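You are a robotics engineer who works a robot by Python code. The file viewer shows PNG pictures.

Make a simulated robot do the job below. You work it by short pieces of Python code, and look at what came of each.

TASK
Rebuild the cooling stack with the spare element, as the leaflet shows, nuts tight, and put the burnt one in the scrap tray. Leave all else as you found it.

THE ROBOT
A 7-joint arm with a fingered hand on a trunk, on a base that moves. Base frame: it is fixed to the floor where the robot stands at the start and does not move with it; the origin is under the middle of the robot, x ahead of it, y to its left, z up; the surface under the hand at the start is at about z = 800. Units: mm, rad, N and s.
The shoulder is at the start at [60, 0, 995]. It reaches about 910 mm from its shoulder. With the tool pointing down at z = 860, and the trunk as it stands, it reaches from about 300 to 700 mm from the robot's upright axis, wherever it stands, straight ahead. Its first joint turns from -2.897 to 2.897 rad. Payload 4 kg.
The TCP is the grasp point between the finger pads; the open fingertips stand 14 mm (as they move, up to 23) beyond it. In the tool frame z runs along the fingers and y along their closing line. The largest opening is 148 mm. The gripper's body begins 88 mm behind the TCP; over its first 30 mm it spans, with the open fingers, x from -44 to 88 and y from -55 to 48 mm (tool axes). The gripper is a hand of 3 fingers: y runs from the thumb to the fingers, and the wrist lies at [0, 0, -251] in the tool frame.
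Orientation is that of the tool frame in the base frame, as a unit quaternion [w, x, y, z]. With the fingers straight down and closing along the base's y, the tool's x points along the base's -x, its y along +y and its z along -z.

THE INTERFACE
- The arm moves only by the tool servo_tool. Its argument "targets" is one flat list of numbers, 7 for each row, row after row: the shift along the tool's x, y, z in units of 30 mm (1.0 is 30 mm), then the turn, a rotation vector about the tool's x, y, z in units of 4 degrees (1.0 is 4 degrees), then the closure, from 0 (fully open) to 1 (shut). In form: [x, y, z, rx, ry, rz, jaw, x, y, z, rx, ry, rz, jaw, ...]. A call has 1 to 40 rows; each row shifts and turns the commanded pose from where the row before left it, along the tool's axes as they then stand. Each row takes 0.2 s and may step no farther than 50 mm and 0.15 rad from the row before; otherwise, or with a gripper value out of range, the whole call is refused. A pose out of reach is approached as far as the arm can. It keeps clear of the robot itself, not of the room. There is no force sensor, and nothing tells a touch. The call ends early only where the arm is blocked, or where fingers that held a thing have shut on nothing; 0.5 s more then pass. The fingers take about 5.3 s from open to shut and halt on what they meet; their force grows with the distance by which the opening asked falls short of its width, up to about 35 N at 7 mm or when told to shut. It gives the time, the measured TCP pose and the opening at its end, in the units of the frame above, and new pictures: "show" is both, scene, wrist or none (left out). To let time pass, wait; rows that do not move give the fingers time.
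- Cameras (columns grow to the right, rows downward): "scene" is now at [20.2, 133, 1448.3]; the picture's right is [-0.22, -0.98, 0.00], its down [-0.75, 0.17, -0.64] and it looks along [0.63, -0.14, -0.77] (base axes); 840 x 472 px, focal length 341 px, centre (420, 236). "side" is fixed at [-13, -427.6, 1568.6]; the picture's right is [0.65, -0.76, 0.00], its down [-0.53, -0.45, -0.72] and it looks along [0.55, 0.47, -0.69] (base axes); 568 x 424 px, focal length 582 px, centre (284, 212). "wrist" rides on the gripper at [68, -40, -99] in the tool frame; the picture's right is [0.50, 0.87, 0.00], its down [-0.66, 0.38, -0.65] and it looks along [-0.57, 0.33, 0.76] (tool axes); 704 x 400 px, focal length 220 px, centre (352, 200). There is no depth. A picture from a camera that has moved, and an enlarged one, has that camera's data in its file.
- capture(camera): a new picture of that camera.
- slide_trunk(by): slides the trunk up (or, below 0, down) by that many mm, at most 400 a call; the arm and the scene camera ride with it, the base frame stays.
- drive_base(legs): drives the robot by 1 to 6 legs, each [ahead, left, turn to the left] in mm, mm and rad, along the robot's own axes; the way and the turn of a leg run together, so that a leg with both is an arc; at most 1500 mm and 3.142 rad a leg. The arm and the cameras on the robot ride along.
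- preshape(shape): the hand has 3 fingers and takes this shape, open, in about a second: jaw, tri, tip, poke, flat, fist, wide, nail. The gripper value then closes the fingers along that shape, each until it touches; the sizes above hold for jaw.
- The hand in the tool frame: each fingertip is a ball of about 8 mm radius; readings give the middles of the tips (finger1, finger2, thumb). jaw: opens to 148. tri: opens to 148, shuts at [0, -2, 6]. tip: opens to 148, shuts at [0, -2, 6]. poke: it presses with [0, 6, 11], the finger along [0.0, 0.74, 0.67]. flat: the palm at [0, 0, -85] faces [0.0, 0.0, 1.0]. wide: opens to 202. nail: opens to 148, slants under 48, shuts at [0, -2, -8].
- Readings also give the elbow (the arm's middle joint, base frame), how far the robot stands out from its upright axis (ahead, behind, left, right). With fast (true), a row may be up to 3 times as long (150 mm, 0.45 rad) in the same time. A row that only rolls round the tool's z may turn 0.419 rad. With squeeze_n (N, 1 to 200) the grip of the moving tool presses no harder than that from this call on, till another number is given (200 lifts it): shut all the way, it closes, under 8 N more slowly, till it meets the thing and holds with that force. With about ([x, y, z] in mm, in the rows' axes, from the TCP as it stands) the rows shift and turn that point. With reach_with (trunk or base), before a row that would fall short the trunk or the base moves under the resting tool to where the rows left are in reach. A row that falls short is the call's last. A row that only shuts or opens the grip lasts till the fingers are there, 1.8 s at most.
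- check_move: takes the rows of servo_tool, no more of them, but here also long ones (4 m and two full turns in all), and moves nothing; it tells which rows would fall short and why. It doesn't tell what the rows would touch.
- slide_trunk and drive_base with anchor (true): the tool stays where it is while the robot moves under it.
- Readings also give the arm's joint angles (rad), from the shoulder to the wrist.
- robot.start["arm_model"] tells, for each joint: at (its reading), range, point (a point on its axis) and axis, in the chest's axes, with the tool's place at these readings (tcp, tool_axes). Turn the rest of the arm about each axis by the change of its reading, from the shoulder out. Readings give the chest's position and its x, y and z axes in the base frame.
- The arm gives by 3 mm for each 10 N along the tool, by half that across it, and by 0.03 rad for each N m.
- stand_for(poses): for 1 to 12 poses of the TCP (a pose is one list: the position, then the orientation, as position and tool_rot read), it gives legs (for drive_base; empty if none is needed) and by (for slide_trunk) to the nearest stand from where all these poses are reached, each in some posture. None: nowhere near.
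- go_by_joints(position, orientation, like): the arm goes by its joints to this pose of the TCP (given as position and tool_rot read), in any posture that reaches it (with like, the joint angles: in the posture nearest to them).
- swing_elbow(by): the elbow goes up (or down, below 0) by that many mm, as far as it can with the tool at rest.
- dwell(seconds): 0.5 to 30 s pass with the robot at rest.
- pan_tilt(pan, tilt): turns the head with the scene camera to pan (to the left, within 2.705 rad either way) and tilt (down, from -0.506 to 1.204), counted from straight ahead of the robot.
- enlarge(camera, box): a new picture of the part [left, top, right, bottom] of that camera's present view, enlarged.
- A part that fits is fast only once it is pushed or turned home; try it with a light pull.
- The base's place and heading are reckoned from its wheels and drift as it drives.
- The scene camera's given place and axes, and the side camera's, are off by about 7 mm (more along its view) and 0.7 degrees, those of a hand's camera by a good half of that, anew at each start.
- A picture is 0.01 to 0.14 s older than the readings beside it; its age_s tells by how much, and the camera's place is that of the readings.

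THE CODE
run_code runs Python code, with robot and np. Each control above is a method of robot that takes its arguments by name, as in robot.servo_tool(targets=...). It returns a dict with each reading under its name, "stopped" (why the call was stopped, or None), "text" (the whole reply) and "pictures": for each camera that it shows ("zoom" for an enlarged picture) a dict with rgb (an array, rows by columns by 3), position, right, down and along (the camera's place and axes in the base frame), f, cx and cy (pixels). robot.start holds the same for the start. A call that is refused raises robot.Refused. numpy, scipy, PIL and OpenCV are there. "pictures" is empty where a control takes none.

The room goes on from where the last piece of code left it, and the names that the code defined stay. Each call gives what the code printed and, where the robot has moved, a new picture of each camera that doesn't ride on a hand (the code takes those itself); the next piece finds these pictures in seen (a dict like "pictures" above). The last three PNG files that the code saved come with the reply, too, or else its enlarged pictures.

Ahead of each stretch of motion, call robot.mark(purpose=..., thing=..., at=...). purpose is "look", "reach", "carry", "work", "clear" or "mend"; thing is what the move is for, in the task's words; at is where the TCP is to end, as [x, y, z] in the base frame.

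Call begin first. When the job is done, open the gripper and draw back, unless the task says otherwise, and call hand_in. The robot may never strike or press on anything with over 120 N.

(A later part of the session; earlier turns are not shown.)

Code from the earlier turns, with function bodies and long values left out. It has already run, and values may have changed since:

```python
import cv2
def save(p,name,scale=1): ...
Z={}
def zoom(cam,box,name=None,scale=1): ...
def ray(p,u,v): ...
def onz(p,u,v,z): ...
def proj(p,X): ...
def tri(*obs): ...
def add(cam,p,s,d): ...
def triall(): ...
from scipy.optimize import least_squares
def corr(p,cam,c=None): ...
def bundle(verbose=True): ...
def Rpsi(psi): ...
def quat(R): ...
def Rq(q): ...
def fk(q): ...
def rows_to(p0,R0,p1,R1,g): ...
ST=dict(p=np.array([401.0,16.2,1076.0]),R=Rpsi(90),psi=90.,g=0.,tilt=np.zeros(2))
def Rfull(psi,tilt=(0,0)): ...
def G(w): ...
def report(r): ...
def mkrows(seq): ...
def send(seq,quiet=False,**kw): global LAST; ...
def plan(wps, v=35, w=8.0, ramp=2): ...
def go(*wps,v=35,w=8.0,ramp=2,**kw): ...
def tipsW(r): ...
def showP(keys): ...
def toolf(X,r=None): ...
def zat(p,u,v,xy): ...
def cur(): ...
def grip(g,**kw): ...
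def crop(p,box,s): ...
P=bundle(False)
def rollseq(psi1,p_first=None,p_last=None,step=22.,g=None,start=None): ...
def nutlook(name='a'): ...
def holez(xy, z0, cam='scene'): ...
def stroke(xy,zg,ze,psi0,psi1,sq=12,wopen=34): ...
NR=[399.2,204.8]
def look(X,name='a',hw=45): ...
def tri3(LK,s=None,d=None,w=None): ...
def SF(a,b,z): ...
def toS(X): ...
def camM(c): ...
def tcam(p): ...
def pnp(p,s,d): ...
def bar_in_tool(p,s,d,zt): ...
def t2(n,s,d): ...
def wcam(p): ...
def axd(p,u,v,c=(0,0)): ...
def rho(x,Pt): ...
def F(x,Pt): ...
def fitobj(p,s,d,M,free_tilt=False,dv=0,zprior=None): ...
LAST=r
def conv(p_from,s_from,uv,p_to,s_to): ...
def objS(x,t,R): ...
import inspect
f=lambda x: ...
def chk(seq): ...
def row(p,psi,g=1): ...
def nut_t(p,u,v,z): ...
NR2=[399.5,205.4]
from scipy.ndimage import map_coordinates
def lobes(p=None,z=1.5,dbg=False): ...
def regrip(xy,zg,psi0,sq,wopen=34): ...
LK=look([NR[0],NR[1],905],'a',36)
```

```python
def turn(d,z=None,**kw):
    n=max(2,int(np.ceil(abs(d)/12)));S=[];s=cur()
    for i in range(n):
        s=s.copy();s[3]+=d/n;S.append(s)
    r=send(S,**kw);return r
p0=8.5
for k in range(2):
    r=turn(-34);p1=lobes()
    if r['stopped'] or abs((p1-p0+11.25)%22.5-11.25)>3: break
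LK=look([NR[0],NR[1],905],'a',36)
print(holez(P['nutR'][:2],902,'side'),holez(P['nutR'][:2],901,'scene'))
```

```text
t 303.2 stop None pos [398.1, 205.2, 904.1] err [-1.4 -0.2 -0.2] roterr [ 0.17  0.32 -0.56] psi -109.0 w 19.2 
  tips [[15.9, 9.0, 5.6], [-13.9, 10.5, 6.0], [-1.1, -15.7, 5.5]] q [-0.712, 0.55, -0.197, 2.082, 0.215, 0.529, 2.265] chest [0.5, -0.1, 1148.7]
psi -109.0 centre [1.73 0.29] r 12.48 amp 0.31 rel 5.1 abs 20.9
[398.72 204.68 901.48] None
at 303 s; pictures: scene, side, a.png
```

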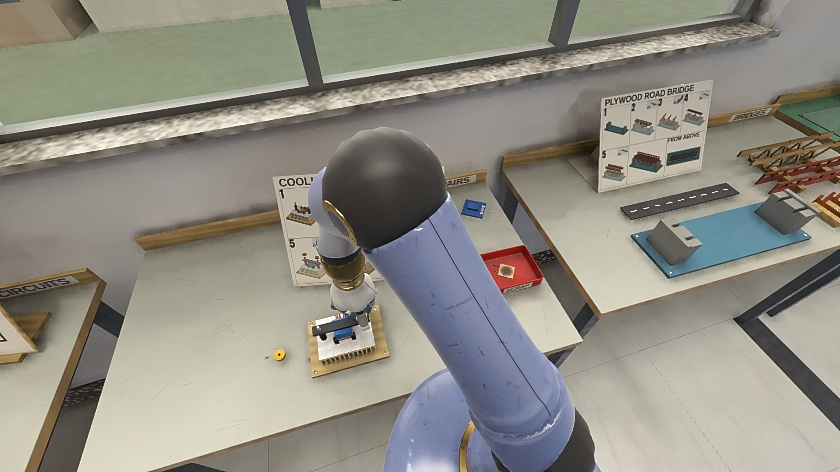

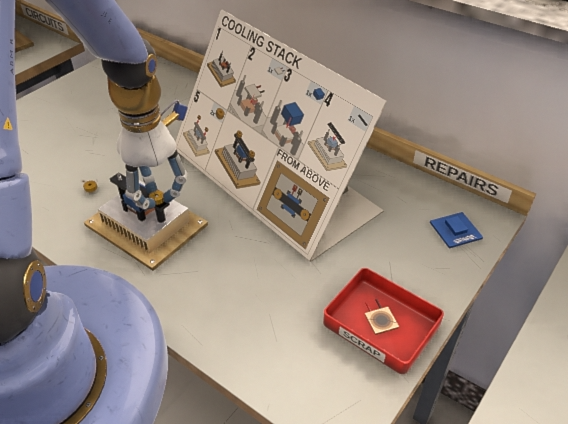

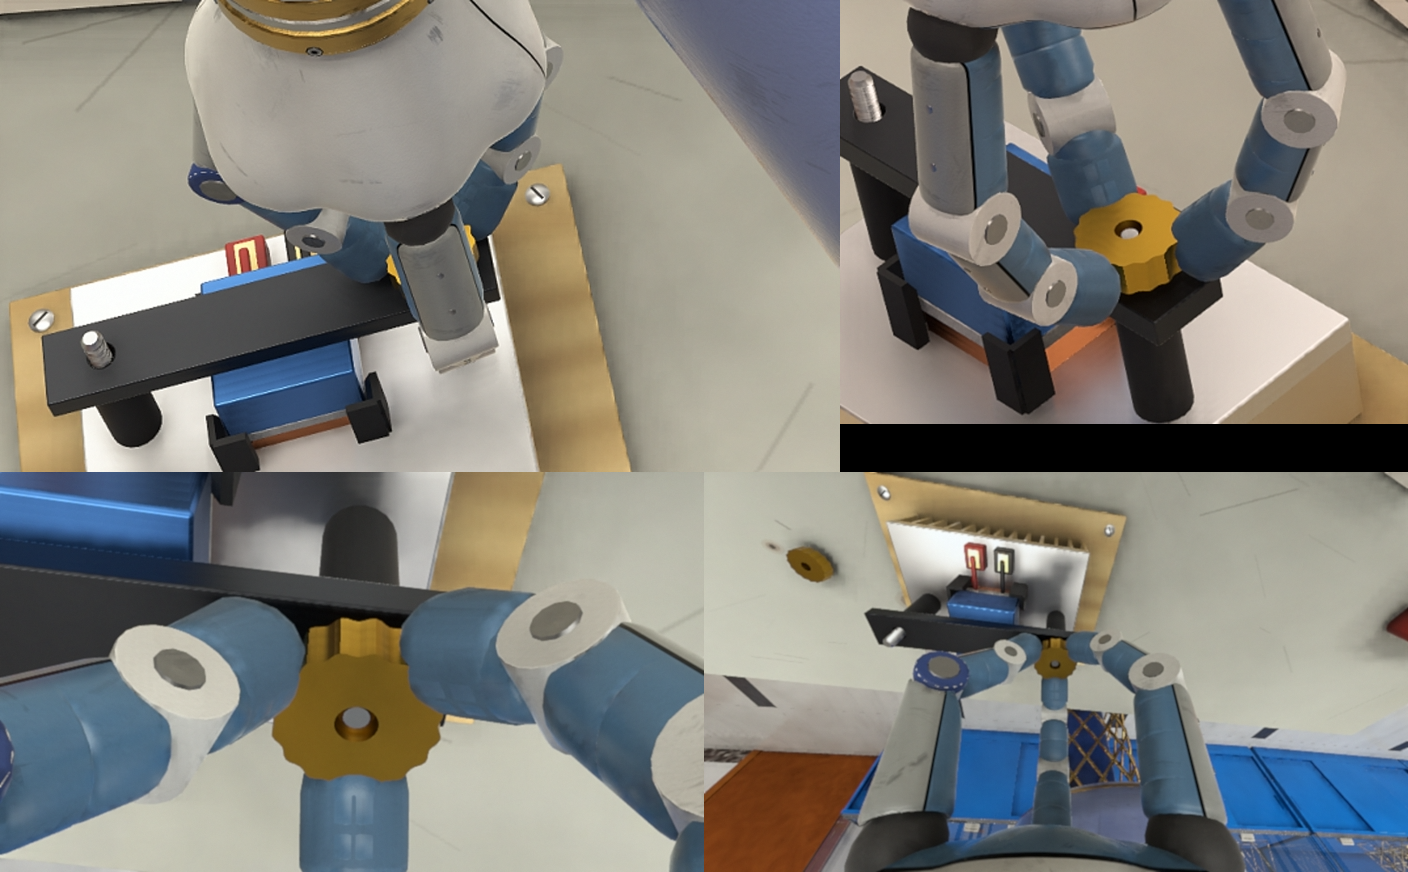

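```python
r=turn(-15,squeeze_n=30);lobes()
r=turn(-15);lobes()
LK=look([NR[0],NR[1],905],'a',36)
print(holez(P['nutR'][:2],902,'side'),holez(P['nutR'][:2],901,'scene'))
```

```text
t 303.9 stop None pos [399.0, 206.5, 903.0] err [-0.5  1.1 -1.3] roterr [ 0.32  0.26 -0.08] psi -124.0 w 20.0 
  tips [[15.5, 8.9, 6.2], [-14.4, 8.7, 5.5], [-1.1, -15.7, 5.5]] q [-0.766, 0.557, -0.264, 2.082, 0.284, 0.534, 2.457] chest [0.6, 0.1, 1148.7]
psi -124.0 centre [1.3  0.63] r 12.55 amp 0.32 rel 7.0 abs 4.0
t 304.6 stop None pos [399.3, 206.5, 902.9] err [-0.2  1.1 -1.4] roterr [ 0.25  0.27 -0.18] psi -139.0 w 20.0 
  tips [[15.5, 8.9, 6.2], [-14.4, 8.7, 5.5], [-1.1, -15.7, 5.5]] q [-0.824, 0.567, -0.333, 2.082, 0.356, 0.545, 2.66] chest [0.6, 0.1, 1148.7]
psi -139.0 centre [1.49 0.52] r 12.62 amp 0.32 rel 5.2 abs 13.3
None [398.82 204.1  899.64]
at 305 s; pictures: scene, side, a.png
```

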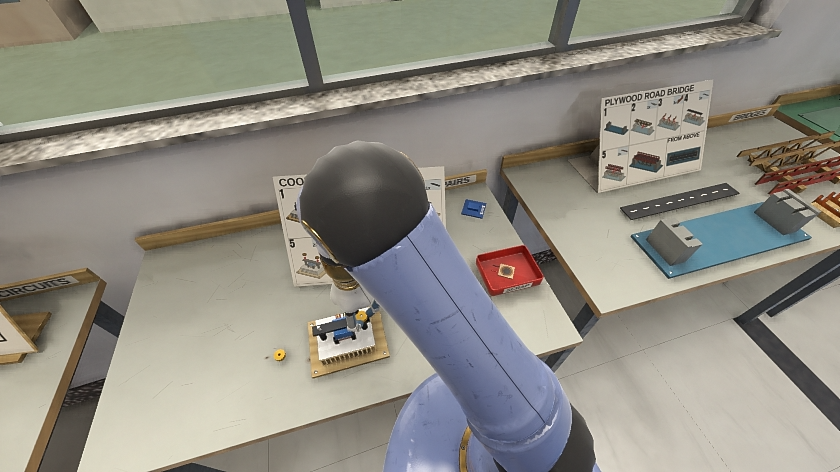

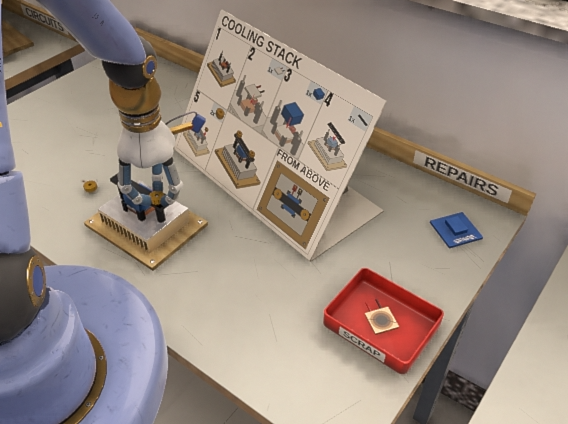

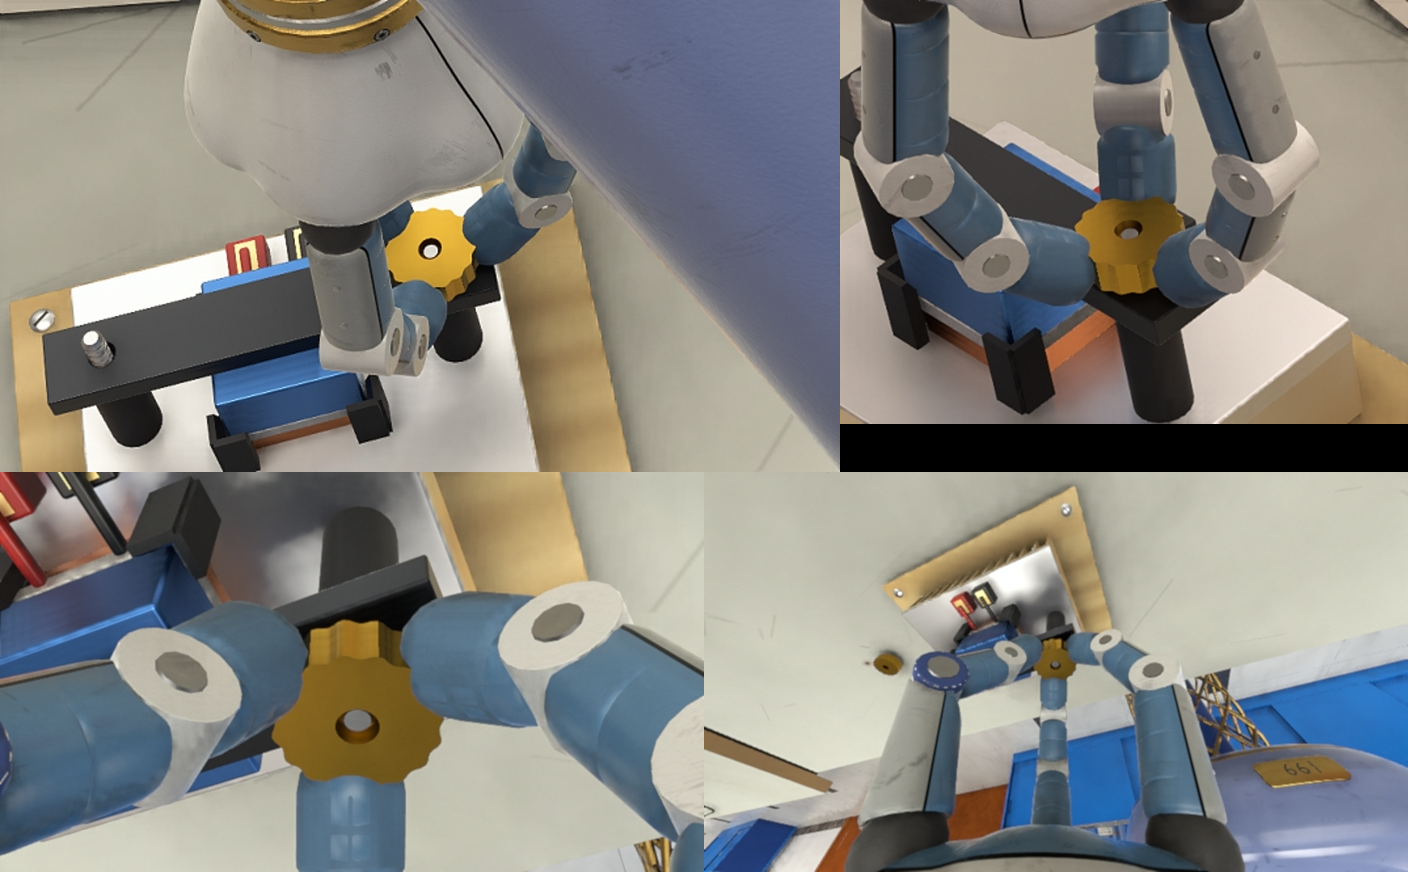

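```python
regrip(NR2,904.0,30,30)
pp=lobes()
for k in range(5):
    r=turn(-15,quiet=True);p1=lobes();lag=(pp-p1+4)%22.5-4;pp=p1;print('  lag',round(lag,1),r['fingertips'],r['grip_width'])
    if r['stopped'] or lag>9: break
LK=look([NR[0],NR[1],905],'a',36)
print(holez(P['nutR'][:2],902,'side'),holez(P['nutR'][:2],901,'scene'))
```

```text
t 309.1 stop None pos [397.2, 205.5, 902.9] err [-2.3  0.1 -1.1] roterr [ 0.06  0.1  -0.16] psi 30.0 w 18.7 
  tips [[14.0, 6.6, 4.6], [-15.2, 8.4, 6.8], [0.0, -15.7, 6.4]] q [-0.197, 0.581, 0.414, 2.086, -0.428, 0.557, 0.398] chest [0.2, -0.2, 1148.8]
psi 30.0 centre [-1.17 -0.23] r 12.68 amp 0.33 rel 16.3 abs 13.7
psi 15.0 centre [-0.01 -0.02] r 12.72 amp 0.34 rel 4.0 abs 11.0
  lag 12.3 [[16.0, 3.2, 5.2], [-12.6, 11.0, 4.7], [-0.3, -15.6, 5.2]] 19.3
[398.75 204.65 901.38] None
at 310 s; pictures: scene, side, a.png
```

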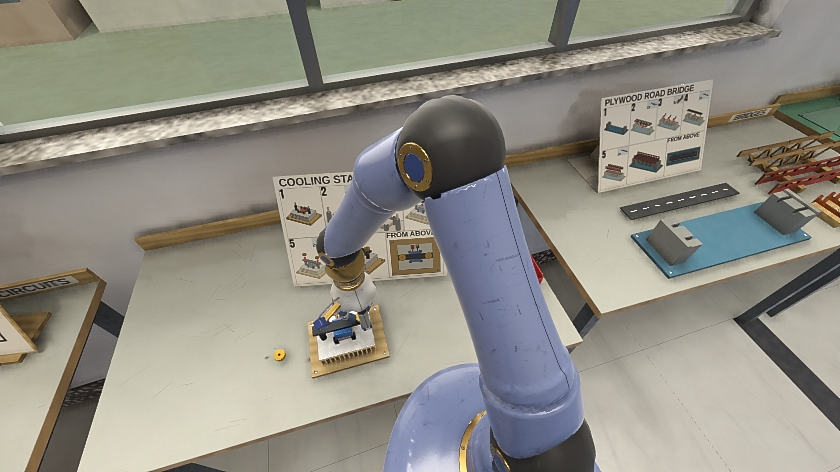

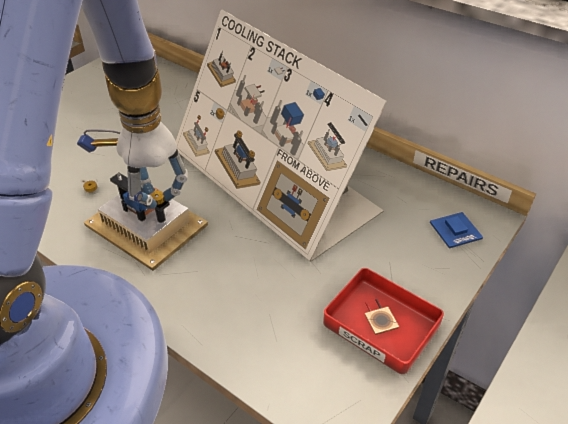

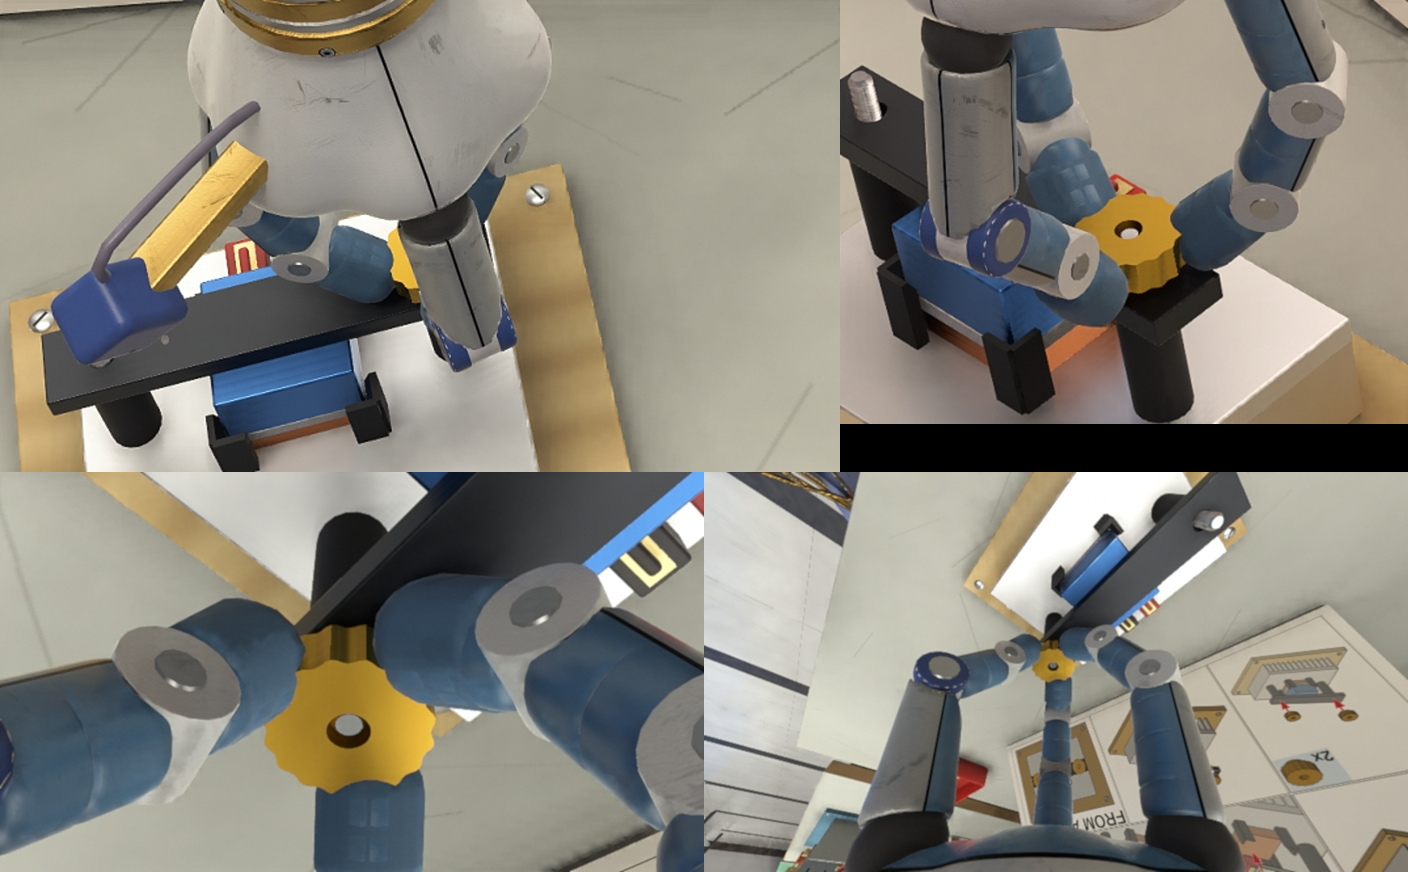

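```python
r=turn(-15);lobes()
LK=look([NR[0],NR[1],905],'a',36)
print(holez(P['nutR'][:2],902,'side'),holez(P['nutR'][:2],901,'scene'))
print(list(Z.keys()))
```

```text
t 310.8 stop None pos [397.8, 206.0, 903.2] err [-1.7  0.6 -0.8] roterr [ 0.16  0.16 -0.24] psi -0.0 w 19.4 
  tips [[15.1, 4.7, 4.7], [-15.0, 9.7, 4.6], [-0.3, -15.6, 5.2]] q [-0.305, 0.56, 0.281, 2.084, -0.286, 0.534, 0.796] chest [0.4, -0.2, 1148.8]
psi -0.0 centre [-0.38 -0.28] r 12.65 amp 0.34 rel 6.4 abs 16.1
[398.69 204.69 901.34] None
['a', 'b', 'c', 's1', 'd1', 'w1', 's2', 'd2', 's3', 's4', 'd4', 'w4', 'w6', 'w7', 'd6', 'w8', 's8', 'w9', 'd9', 's9', 'wa', 'wb', 'db', 'wc', 'w10', 'w11', 'w12', 'w13', 'w14', 'w15', 'w16', 'w17', 'w18', 'w19', 'w20', 'w21', 'w22', 'w23', 'w24', 'd', 's', 'l']
at 311 s; pictures: scene, side, a.png
```

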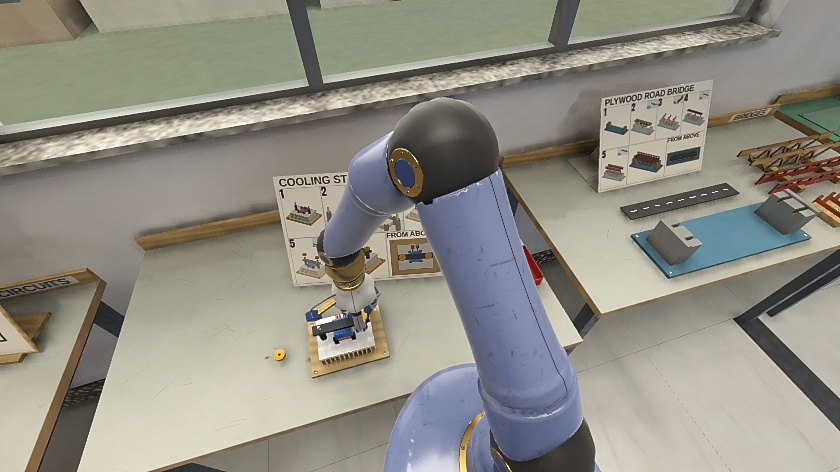

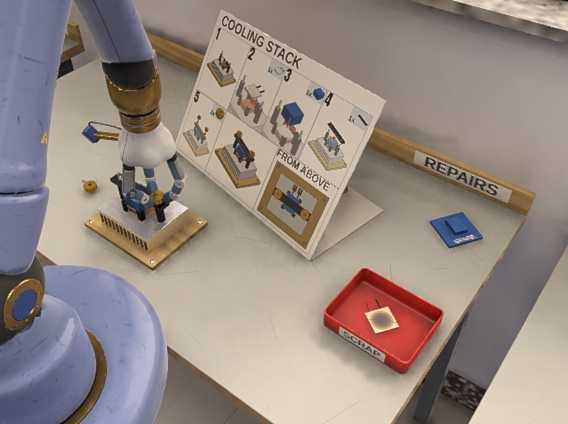

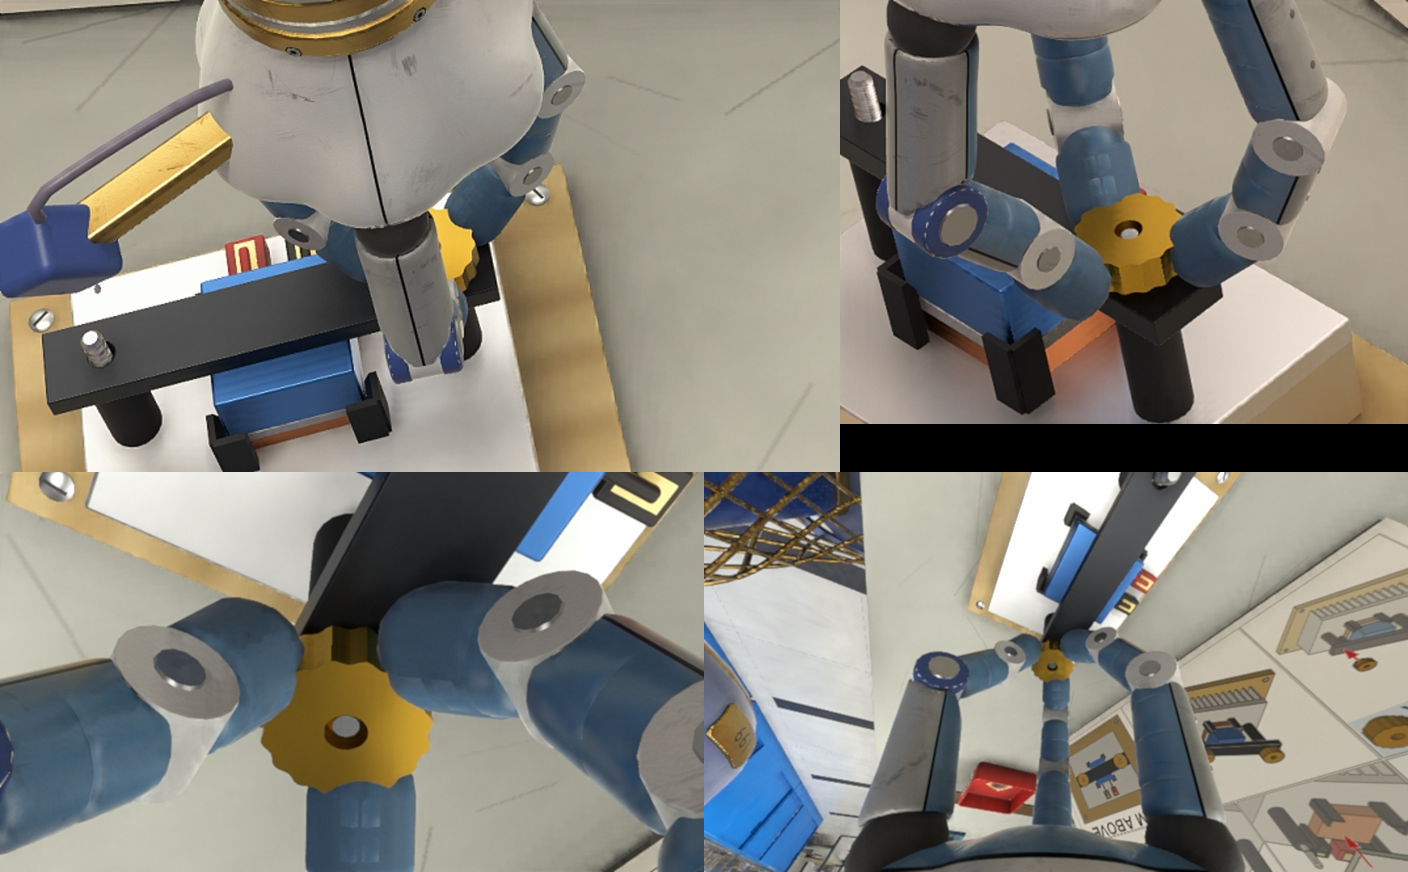

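```python
def tighten(pp,nmax=8):
    still=0
    for k in range(nmax):
        r=turn(-15,quiet=True);p1=lobes();lag=(pp-p1+4)%22.5-4;pp=p1;print('  lag',round(lag,1),r['fingertips'],r['grip_width'],r['stopped'])
        still=still+1 if lag>11 else 0
        if r['stopped'] or still>=2: break
tighten(6.4,8)
LK=look([NR[0],NR[1],905],'a',36)
print(holez(P['nutR'][:2],902,'side'),holez(P['nutR'][:2],901,'scene'))
```

```text
psi -15.0 centre [-0.61 -0.19] r 12.6 amp 0.34 rel 6.5 abs 1.0
  lag -0.1 [[15.0, 5.9, 5.0], [-15.0, 9.7, 4.6], [-0.3, -15.6, 5.2]] 19.4 None
psi -30.0 centre [-0.92 -0.01] r 12.6 amp 0.34 rel 3.9 abs 11.1
  lag 2.6 [[15.0, 5.9, 5.0], [-14.0, 11.4, 5.5], [-0.3, -15.6, 5.2]] 19.4 None
psi -45.0 centre [-0.99 -0.09] r 12.57 amp 0.32 rel 21.1 abs 1.4
  lag 5.4 [[15.0, 5.9, 5.0], [-14.0, 11.4, 5.5], [-0.3, -15.6, 5.2]] 19.1 None
t 314.6 stop stopped in row 2: the held thing left the tool; the commanded pose is now the measured one pos [387.6, 212.2, 901.5] err [-11.9   6.8  -2.5] roterr [-0.12  0.44  0.02] psi -60.0 w 0.0 
  tips [[-13.9, -0.2, -6.9], [-10.2, -15.4, -2.3], [-0.4, -4.4, 5.0]] q [-0.562, 0.541, 0.009, 2.094, 0.003, 0.513, 1.611] chest [-0.9, 1.1, 1147.4]
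psi -60.0 centre [0. 0.] r 8.0 amp 0.0 rel 11.7 abs 18.3
  lag 9.4 [[-13.9, -0.2, -6.9], [-10.2, -15.4, -2.3], [-0.4, -4.4, 5.0]] 0.0 stopped in row 2: the held thing left the tool; the commanded pose is now the measured one
None None
at 315 s; pictures: scene, side, a.png
```

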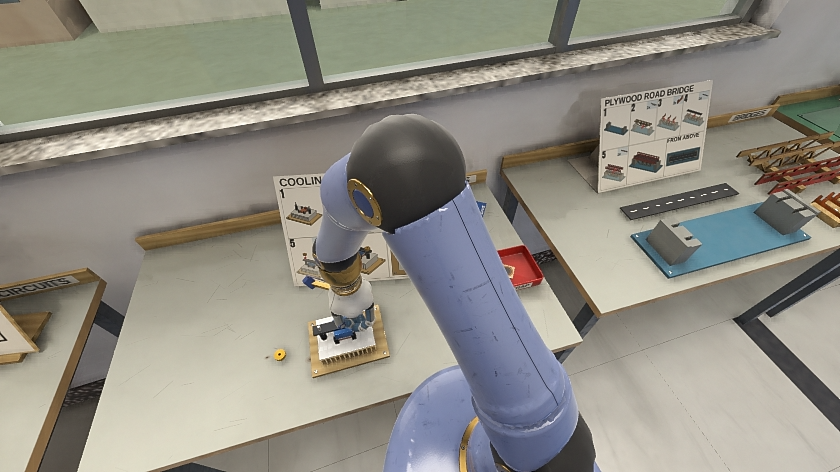

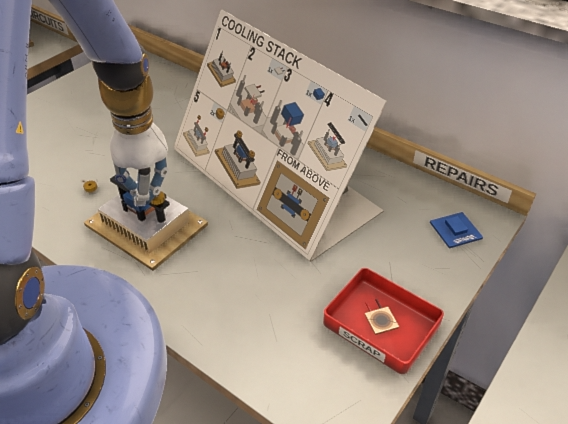

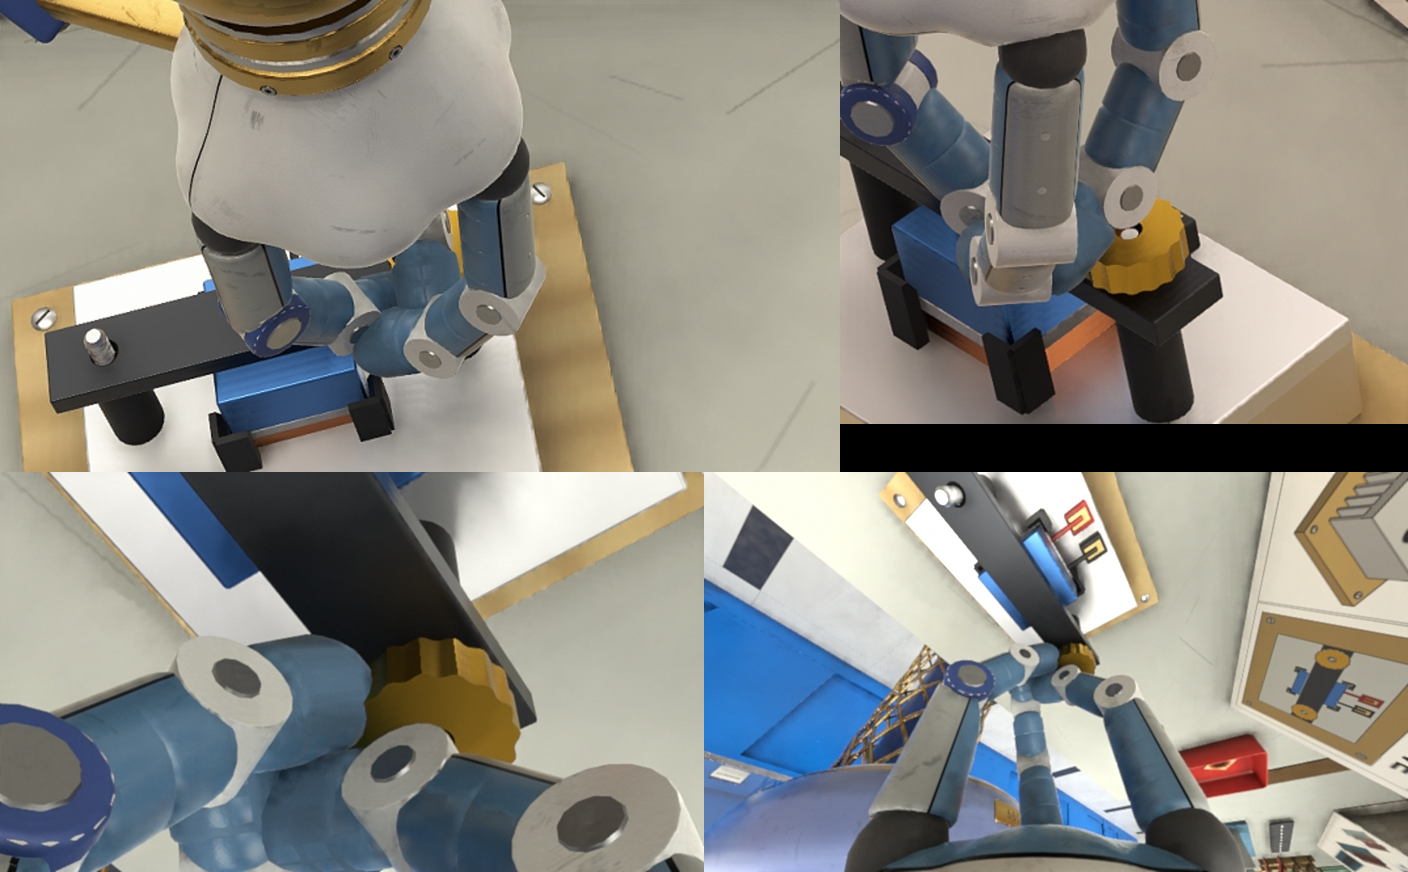

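```python
print(LAST['text'])
W31=robot.capture(camera='wrist')['pictures']['wrist'];save(W31,'w.png',2.4)
ims=[cv2.resize(Z[k]['rgb'],(560,380)) for k in('s1','d1','s2','d2','s3','d4')]
save(np.vstack([np.hstack(ims[:3]),np.hstack(ims[3:])]),'m.png')
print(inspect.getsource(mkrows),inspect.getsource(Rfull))
```

```text
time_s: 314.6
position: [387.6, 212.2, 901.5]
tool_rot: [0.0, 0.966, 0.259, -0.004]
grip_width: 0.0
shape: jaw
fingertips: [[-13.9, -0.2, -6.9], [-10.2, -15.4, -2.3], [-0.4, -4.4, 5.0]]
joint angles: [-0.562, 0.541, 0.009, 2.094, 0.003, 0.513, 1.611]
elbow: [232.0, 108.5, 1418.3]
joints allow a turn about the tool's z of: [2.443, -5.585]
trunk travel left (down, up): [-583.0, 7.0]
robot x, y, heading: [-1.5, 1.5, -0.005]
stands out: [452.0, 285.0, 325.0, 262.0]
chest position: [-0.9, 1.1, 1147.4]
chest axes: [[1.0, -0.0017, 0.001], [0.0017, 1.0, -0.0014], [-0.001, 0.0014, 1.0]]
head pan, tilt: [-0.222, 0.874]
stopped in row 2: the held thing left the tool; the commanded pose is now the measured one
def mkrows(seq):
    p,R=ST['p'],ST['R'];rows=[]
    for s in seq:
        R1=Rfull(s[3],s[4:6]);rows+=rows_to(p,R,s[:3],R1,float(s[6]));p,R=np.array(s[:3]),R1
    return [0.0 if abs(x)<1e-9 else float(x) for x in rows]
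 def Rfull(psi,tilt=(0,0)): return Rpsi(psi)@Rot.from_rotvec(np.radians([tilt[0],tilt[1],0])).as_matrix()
at 315 s; pictures: w.png, m.png
```

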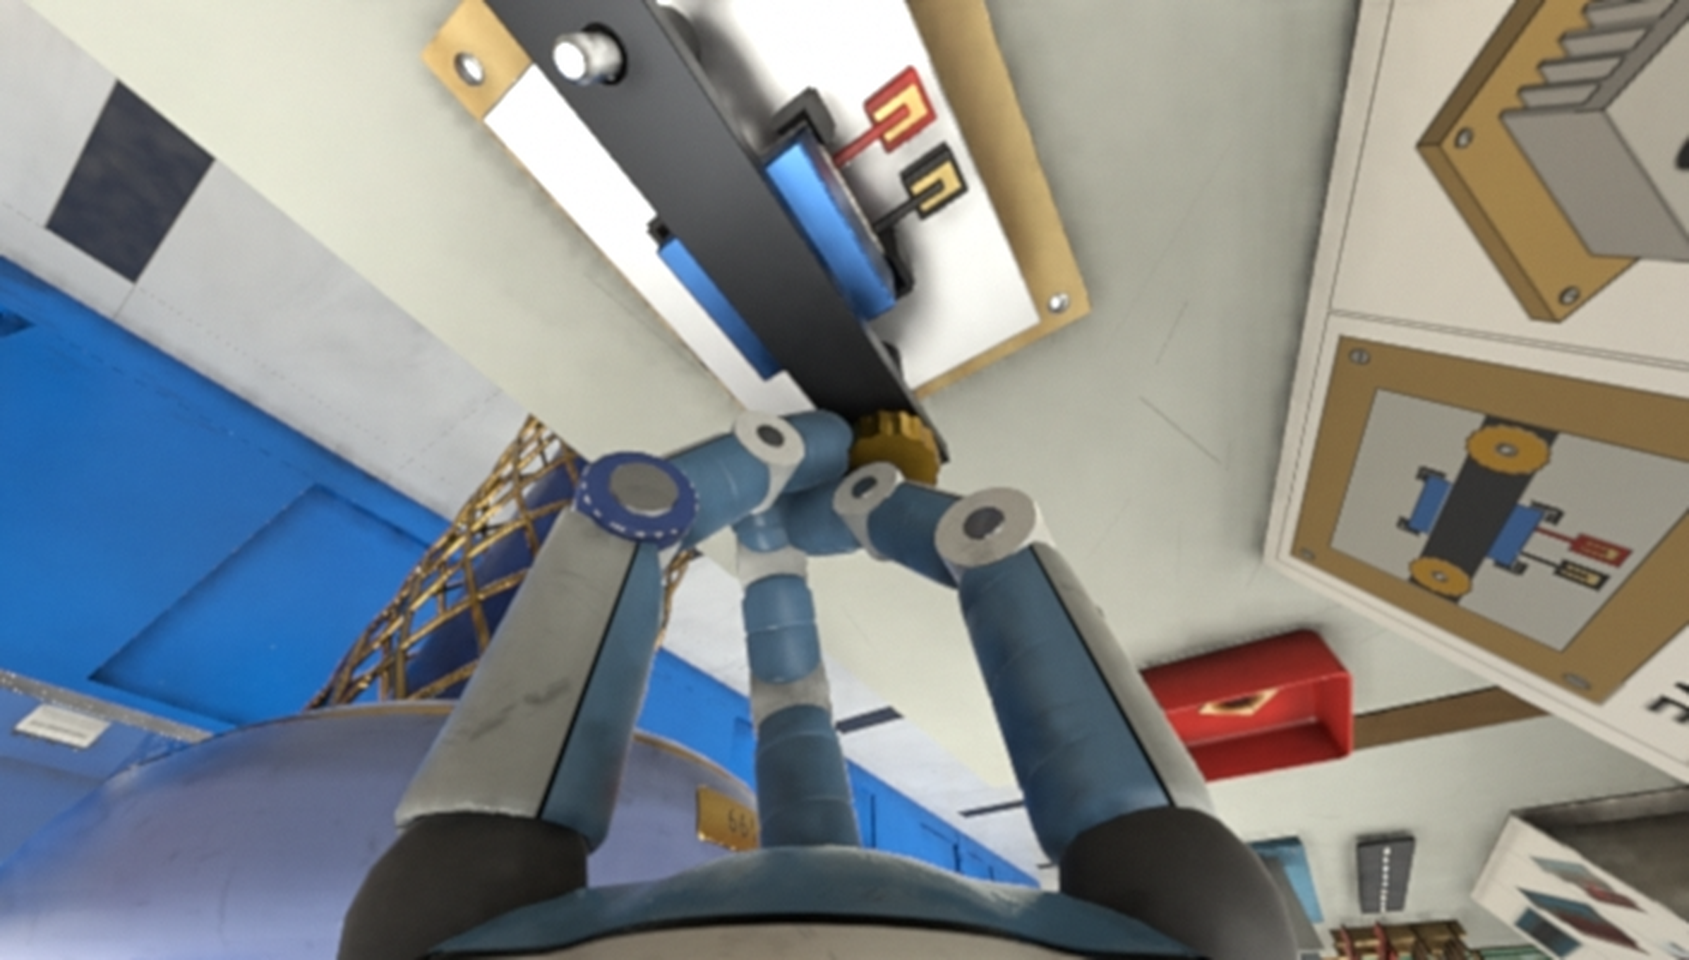

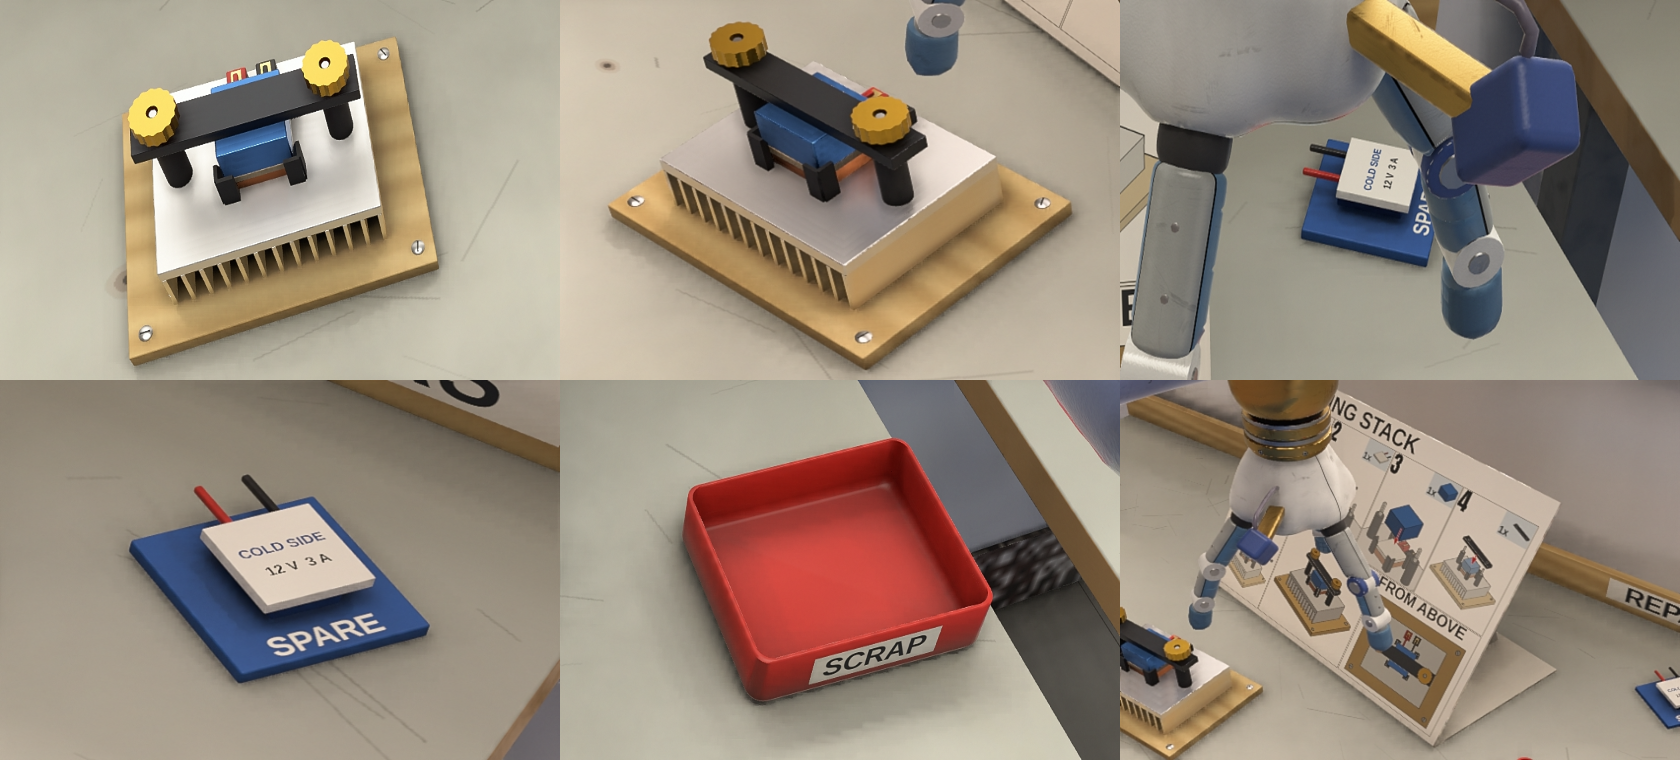

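```python
ST['p']=np.array(LAST['position'],float)
c,t,R=pnp(W31,2.4,dict(hsFL=(484,121),hsBR=(1041,322),scFL=(469,67),scBR=(1057,301),bFL=(421,55),bBR=(1090,311),studL=(570,59)))
print(t,ST['p'])
ST['p']=(t+[0.6,0.5,0.5]+ST['p'])/2
robot.mark(purpose='mend',thing='right nut',at=[NR2[0],NR2[1],928.])
p=ST['p']
go(dict(p=p+[-1,0.5,14],v=5),dict(p=p+[2,-1,26],g=G(15),v=6),dict(p=[*NR2,928],g=G(36)),v=8,squeeze_n=12)
W32=robot.capture(camera='wrist')['pictures']['wrist'];save(W32,'w.png',2.4)
LK=look([NR[0],NR[1],905],'a',36)
d1=Z['d1'];k=d1['f']/582.;print(d1['f'],d1['cx'],d1['cy'],k,284-d1['cx']/k,212-d1['cy']/k,d1['rgb'].shape)
```

```text
pnp res 2.3 TCP(S) [ -9.8 -40.3 901.6] cmd(S) [-10.8 -40.1 901.5] roterr [-0.11  0.47  0.08]
[388.647 212.06  901.556] [387.6 212.2 901.5]
t 317.5 stop None pos [404.3, 202.2, 928.6] err [ 4.8 -3.2  0.6] roterr [-0.09  0.33  0.02] psi -60.0 w 36.0 
  tips [[22.0, 12.7, 6.2], [-23.0, 13.4, 5.7], [0.4, -26.4, 6.5]] q [-0.529, 0.489, 0.0, 2.063, 0.003, 0.595, 1.573] chest [-0.6, 0.0, 1146.7]
2205.0 806.4 189.3 3.788659793814433 71.15428571428572 162.03510204081633 (424, 568, 3)
at 317 s; pictures: scene, side, w.png, a.png
```

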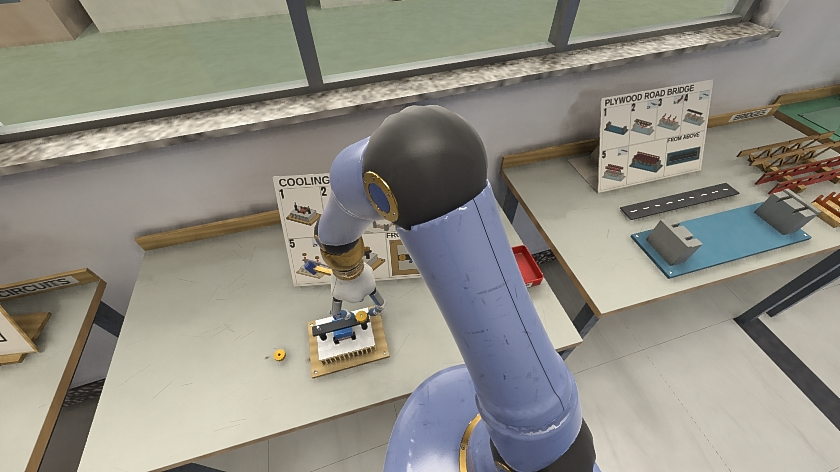

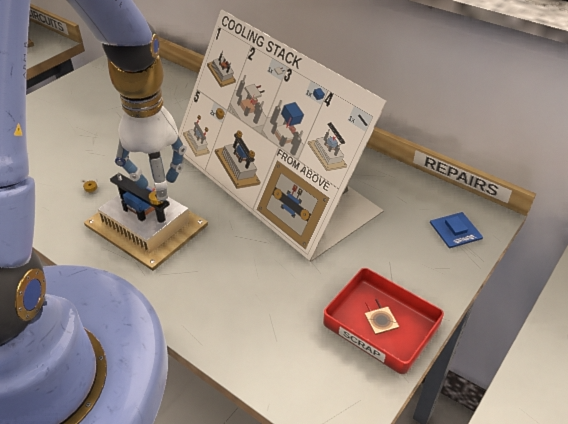

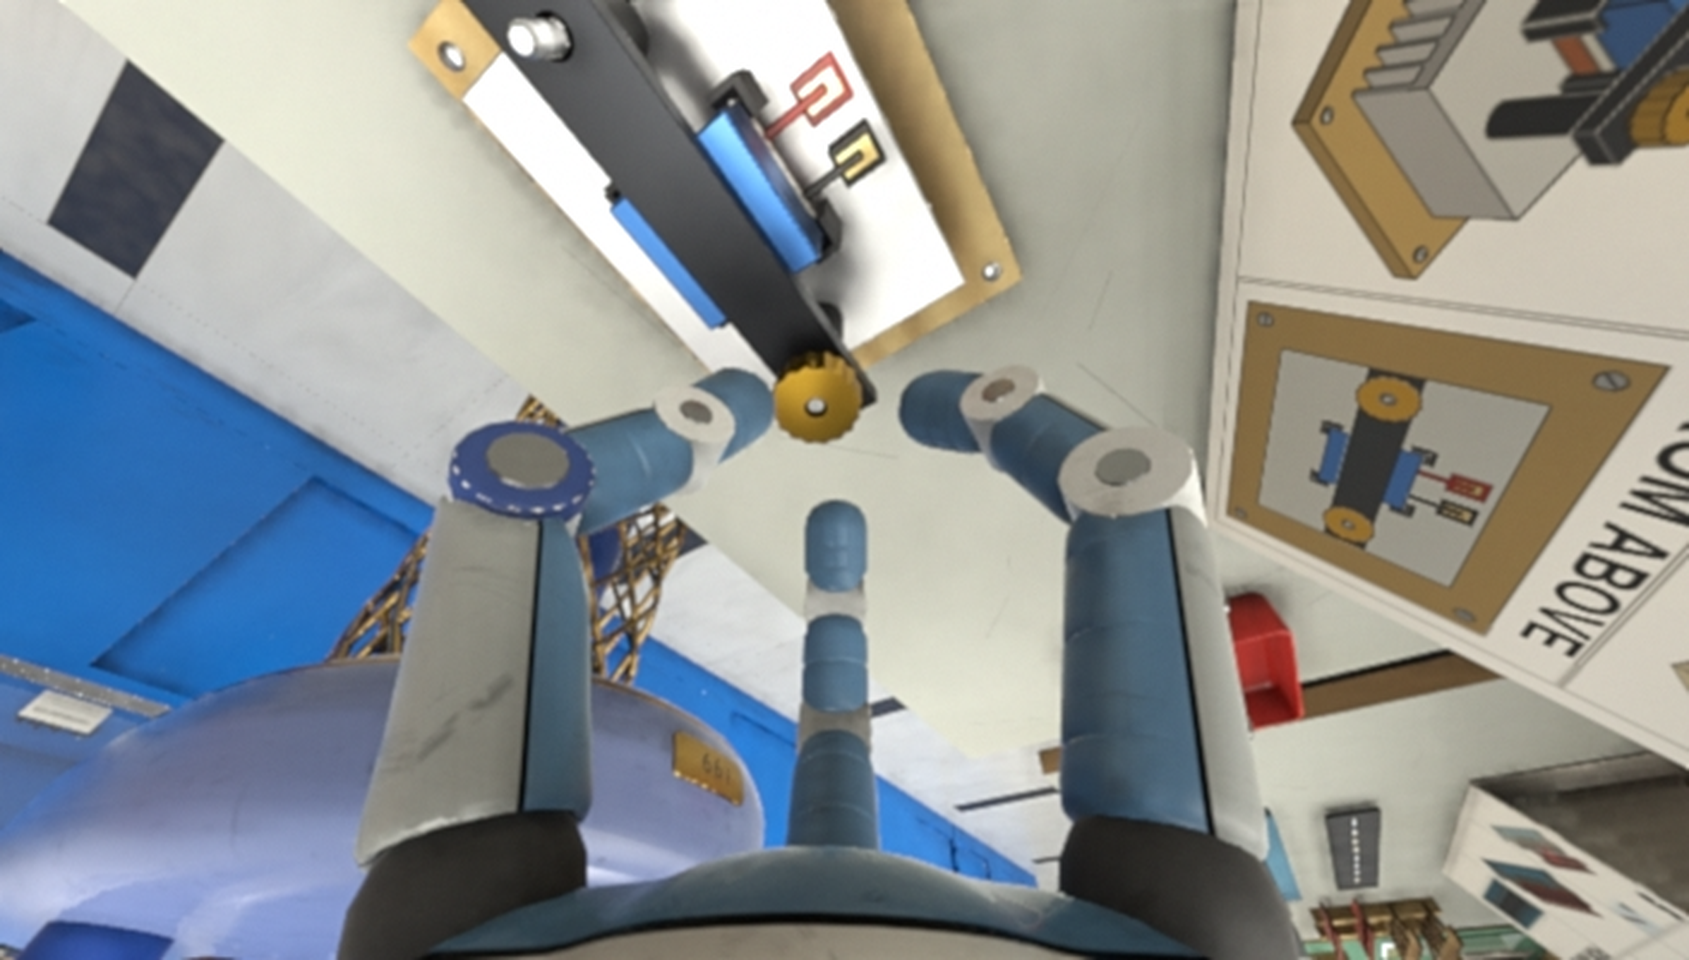

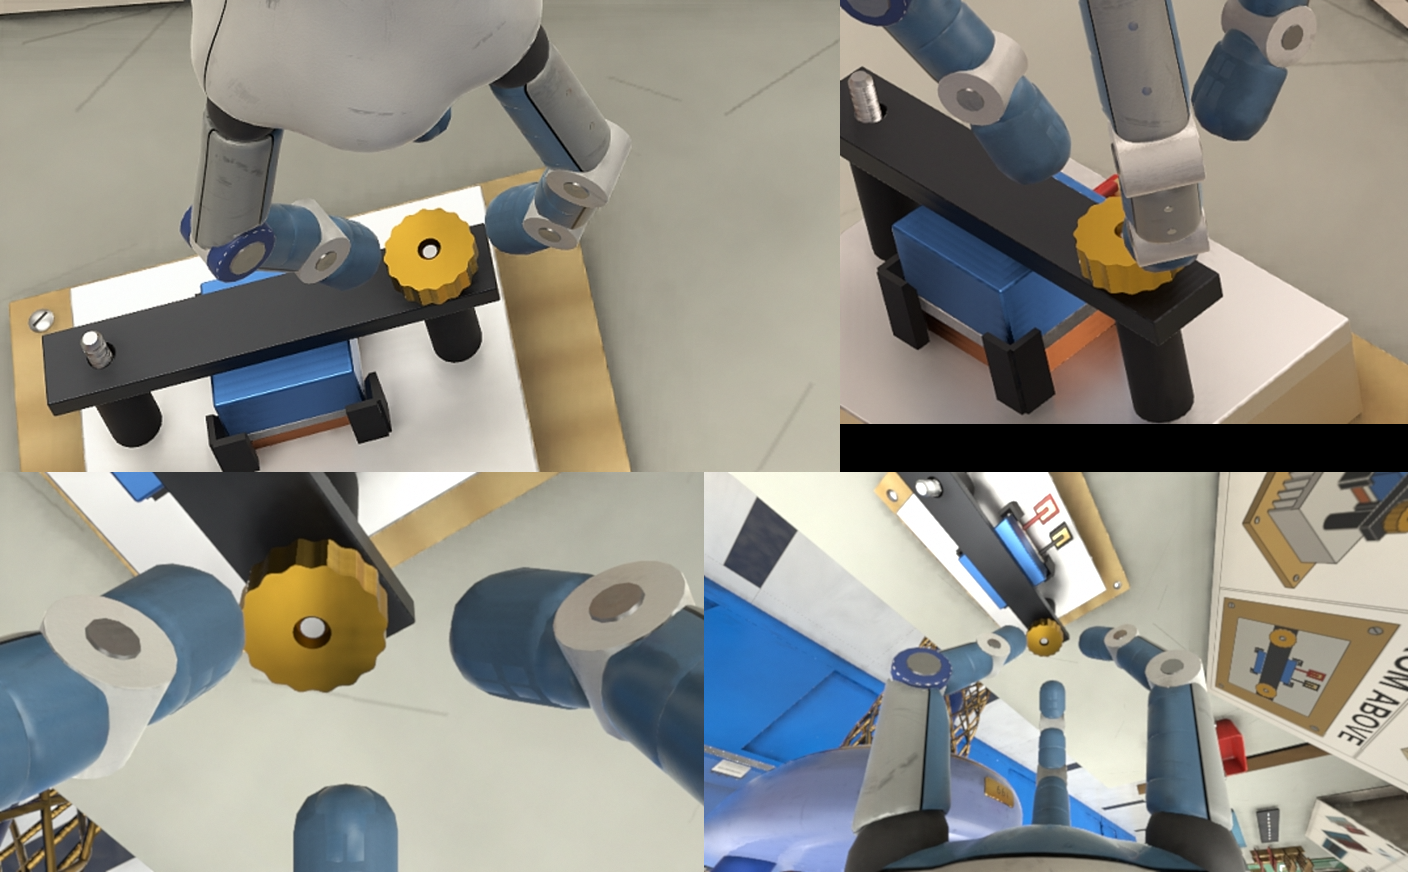

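```python
c,t,R=pnp(W32,2.4,dict(hsFL=(463,99),hsBR=(965,284),scFL=(451,56),scBR=(991,270),bFL=(409,44),bBR=(1021,278),studL=(521,35),studR=(817,404)))
print(t,LAST['position'],ST['p'])
def lobes_w(p,cam,xy,z,span=100,thr=.3,full=False):
    c=corr(p,cam) if cam else p;im=p['rgb'].astype(float);yel=(im[...,0]-im[...,2])/(im[...,0]+im[...,2]+30)
    d=np.array(xy)-c['position'][:2];a0=np.degrees(np.arctan2(d[1],d[0]))
    ang=np.radians(np.arange(a0-span,a0+span,1.));rr=np.arange(8,17,.05);pts=[]
    for a in ang:
        X=np.c_[xy[0]+rr*np.cos(a),xy[1]+rr*np.sin(a),np.full(len(rr),z)];uv=proj(c,X)
        y=map_coordinates(yel,[uv[:,1]-.5,uv[:,0]-.5],order=1);k=np.argmax(y<thr);pts.append(X[k,:2])
    pts=np.array(pts)
    def f(x,n=16):
        d=pts-x[:2];a=np.arctan2(d[:,1],d[:,0]);return np.hypot(*d.T)-x[2]-x[3]*np.cos(n*a)-x[4]*np.sin(n*a)
    x=least_squares(f,[*xy,12.7,0,0],loss='soft_l1',f_scale=.2).x;ph=np.degrees(np.arctan2(x[4],x[3]))/16%22.5
    print(cam,'centre',x[:2].round(2),'r',x[2].round(2),'amp',np.hypot(*x[3:]).round(2),'phase',ph.round(1));return x
print('start R');lobes_w(Z['s1'],'scene',P['nutR'][:2],901.3,88);lobes_w(Z['d1'],'side',P['nutR'][:2],901.3,88)
print('start L');lobes_w(Z['s1'],'scene',P['nutL'][:2],901.3,88);lobes_w(Z['d1'],'side',P['nutL'][:2],901.3,88)
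print('now R');lobes_w(LK[0],'scene',P['nutR'][:2],900,88)
```

```text
pnp res 2.0 TCP(S) [  4.9 -52.8 928.6] cmd(S) [  0.7 -47.5 928. ] roterr [0.04 0.13 0.02]
[404.013 200.308 928.588] [404.3, 202.2, 928.6] [399.5 205.4 928. ]
start R
scene centre [398.93 204.63] r 12.3 amp 0.3 phase 3.4
side centre [398.47 204.64] r 13.06 amp 0.22 phase 2.9
start L
scene centre [392.98 301.02] r 12.82 amp 0.27 phase 2.4
side centre [393.49 300.83] r 12.5 amp 0.28 phase 3.1
now R
scene centre [398.44 204.1 ] r 12.75 amp 0.3 phase 1.9
at 317 s; pictures: none, as the robot has not moved
```

```python
ST['p']=np.array([404.7,201.6,929.0])
robot.mark(purpose='reach',thing='left nut',at=[391.,413.,817.])
go(dict(p=[398,300,940],psi=0),dict(p=[391.5,402,922],psi=55,g=G(40)),dict(p=[391,413,840],psi=100),v=28)
LK=look([390,412,815],'a',40)
```

```text
t 322.5 stop None pos [389.6, 412.8, 838.7] err [-1.4 -0.2 -1.3] roterr [-0.02  0.23  0.21] psi 100.0 w 40.5 
  tips [[24.7, 13.6, 6.1], [-23.0, 14.5, 5.4], [0.4, -27.4, 5.2]] q [-0.527, 1.037, 0.565, 1.503, -0.688, 0.81, -0.394] chest [-0.8, 0.2, 1147.0]
at 322 s; pictures: scene, side, a.png
```

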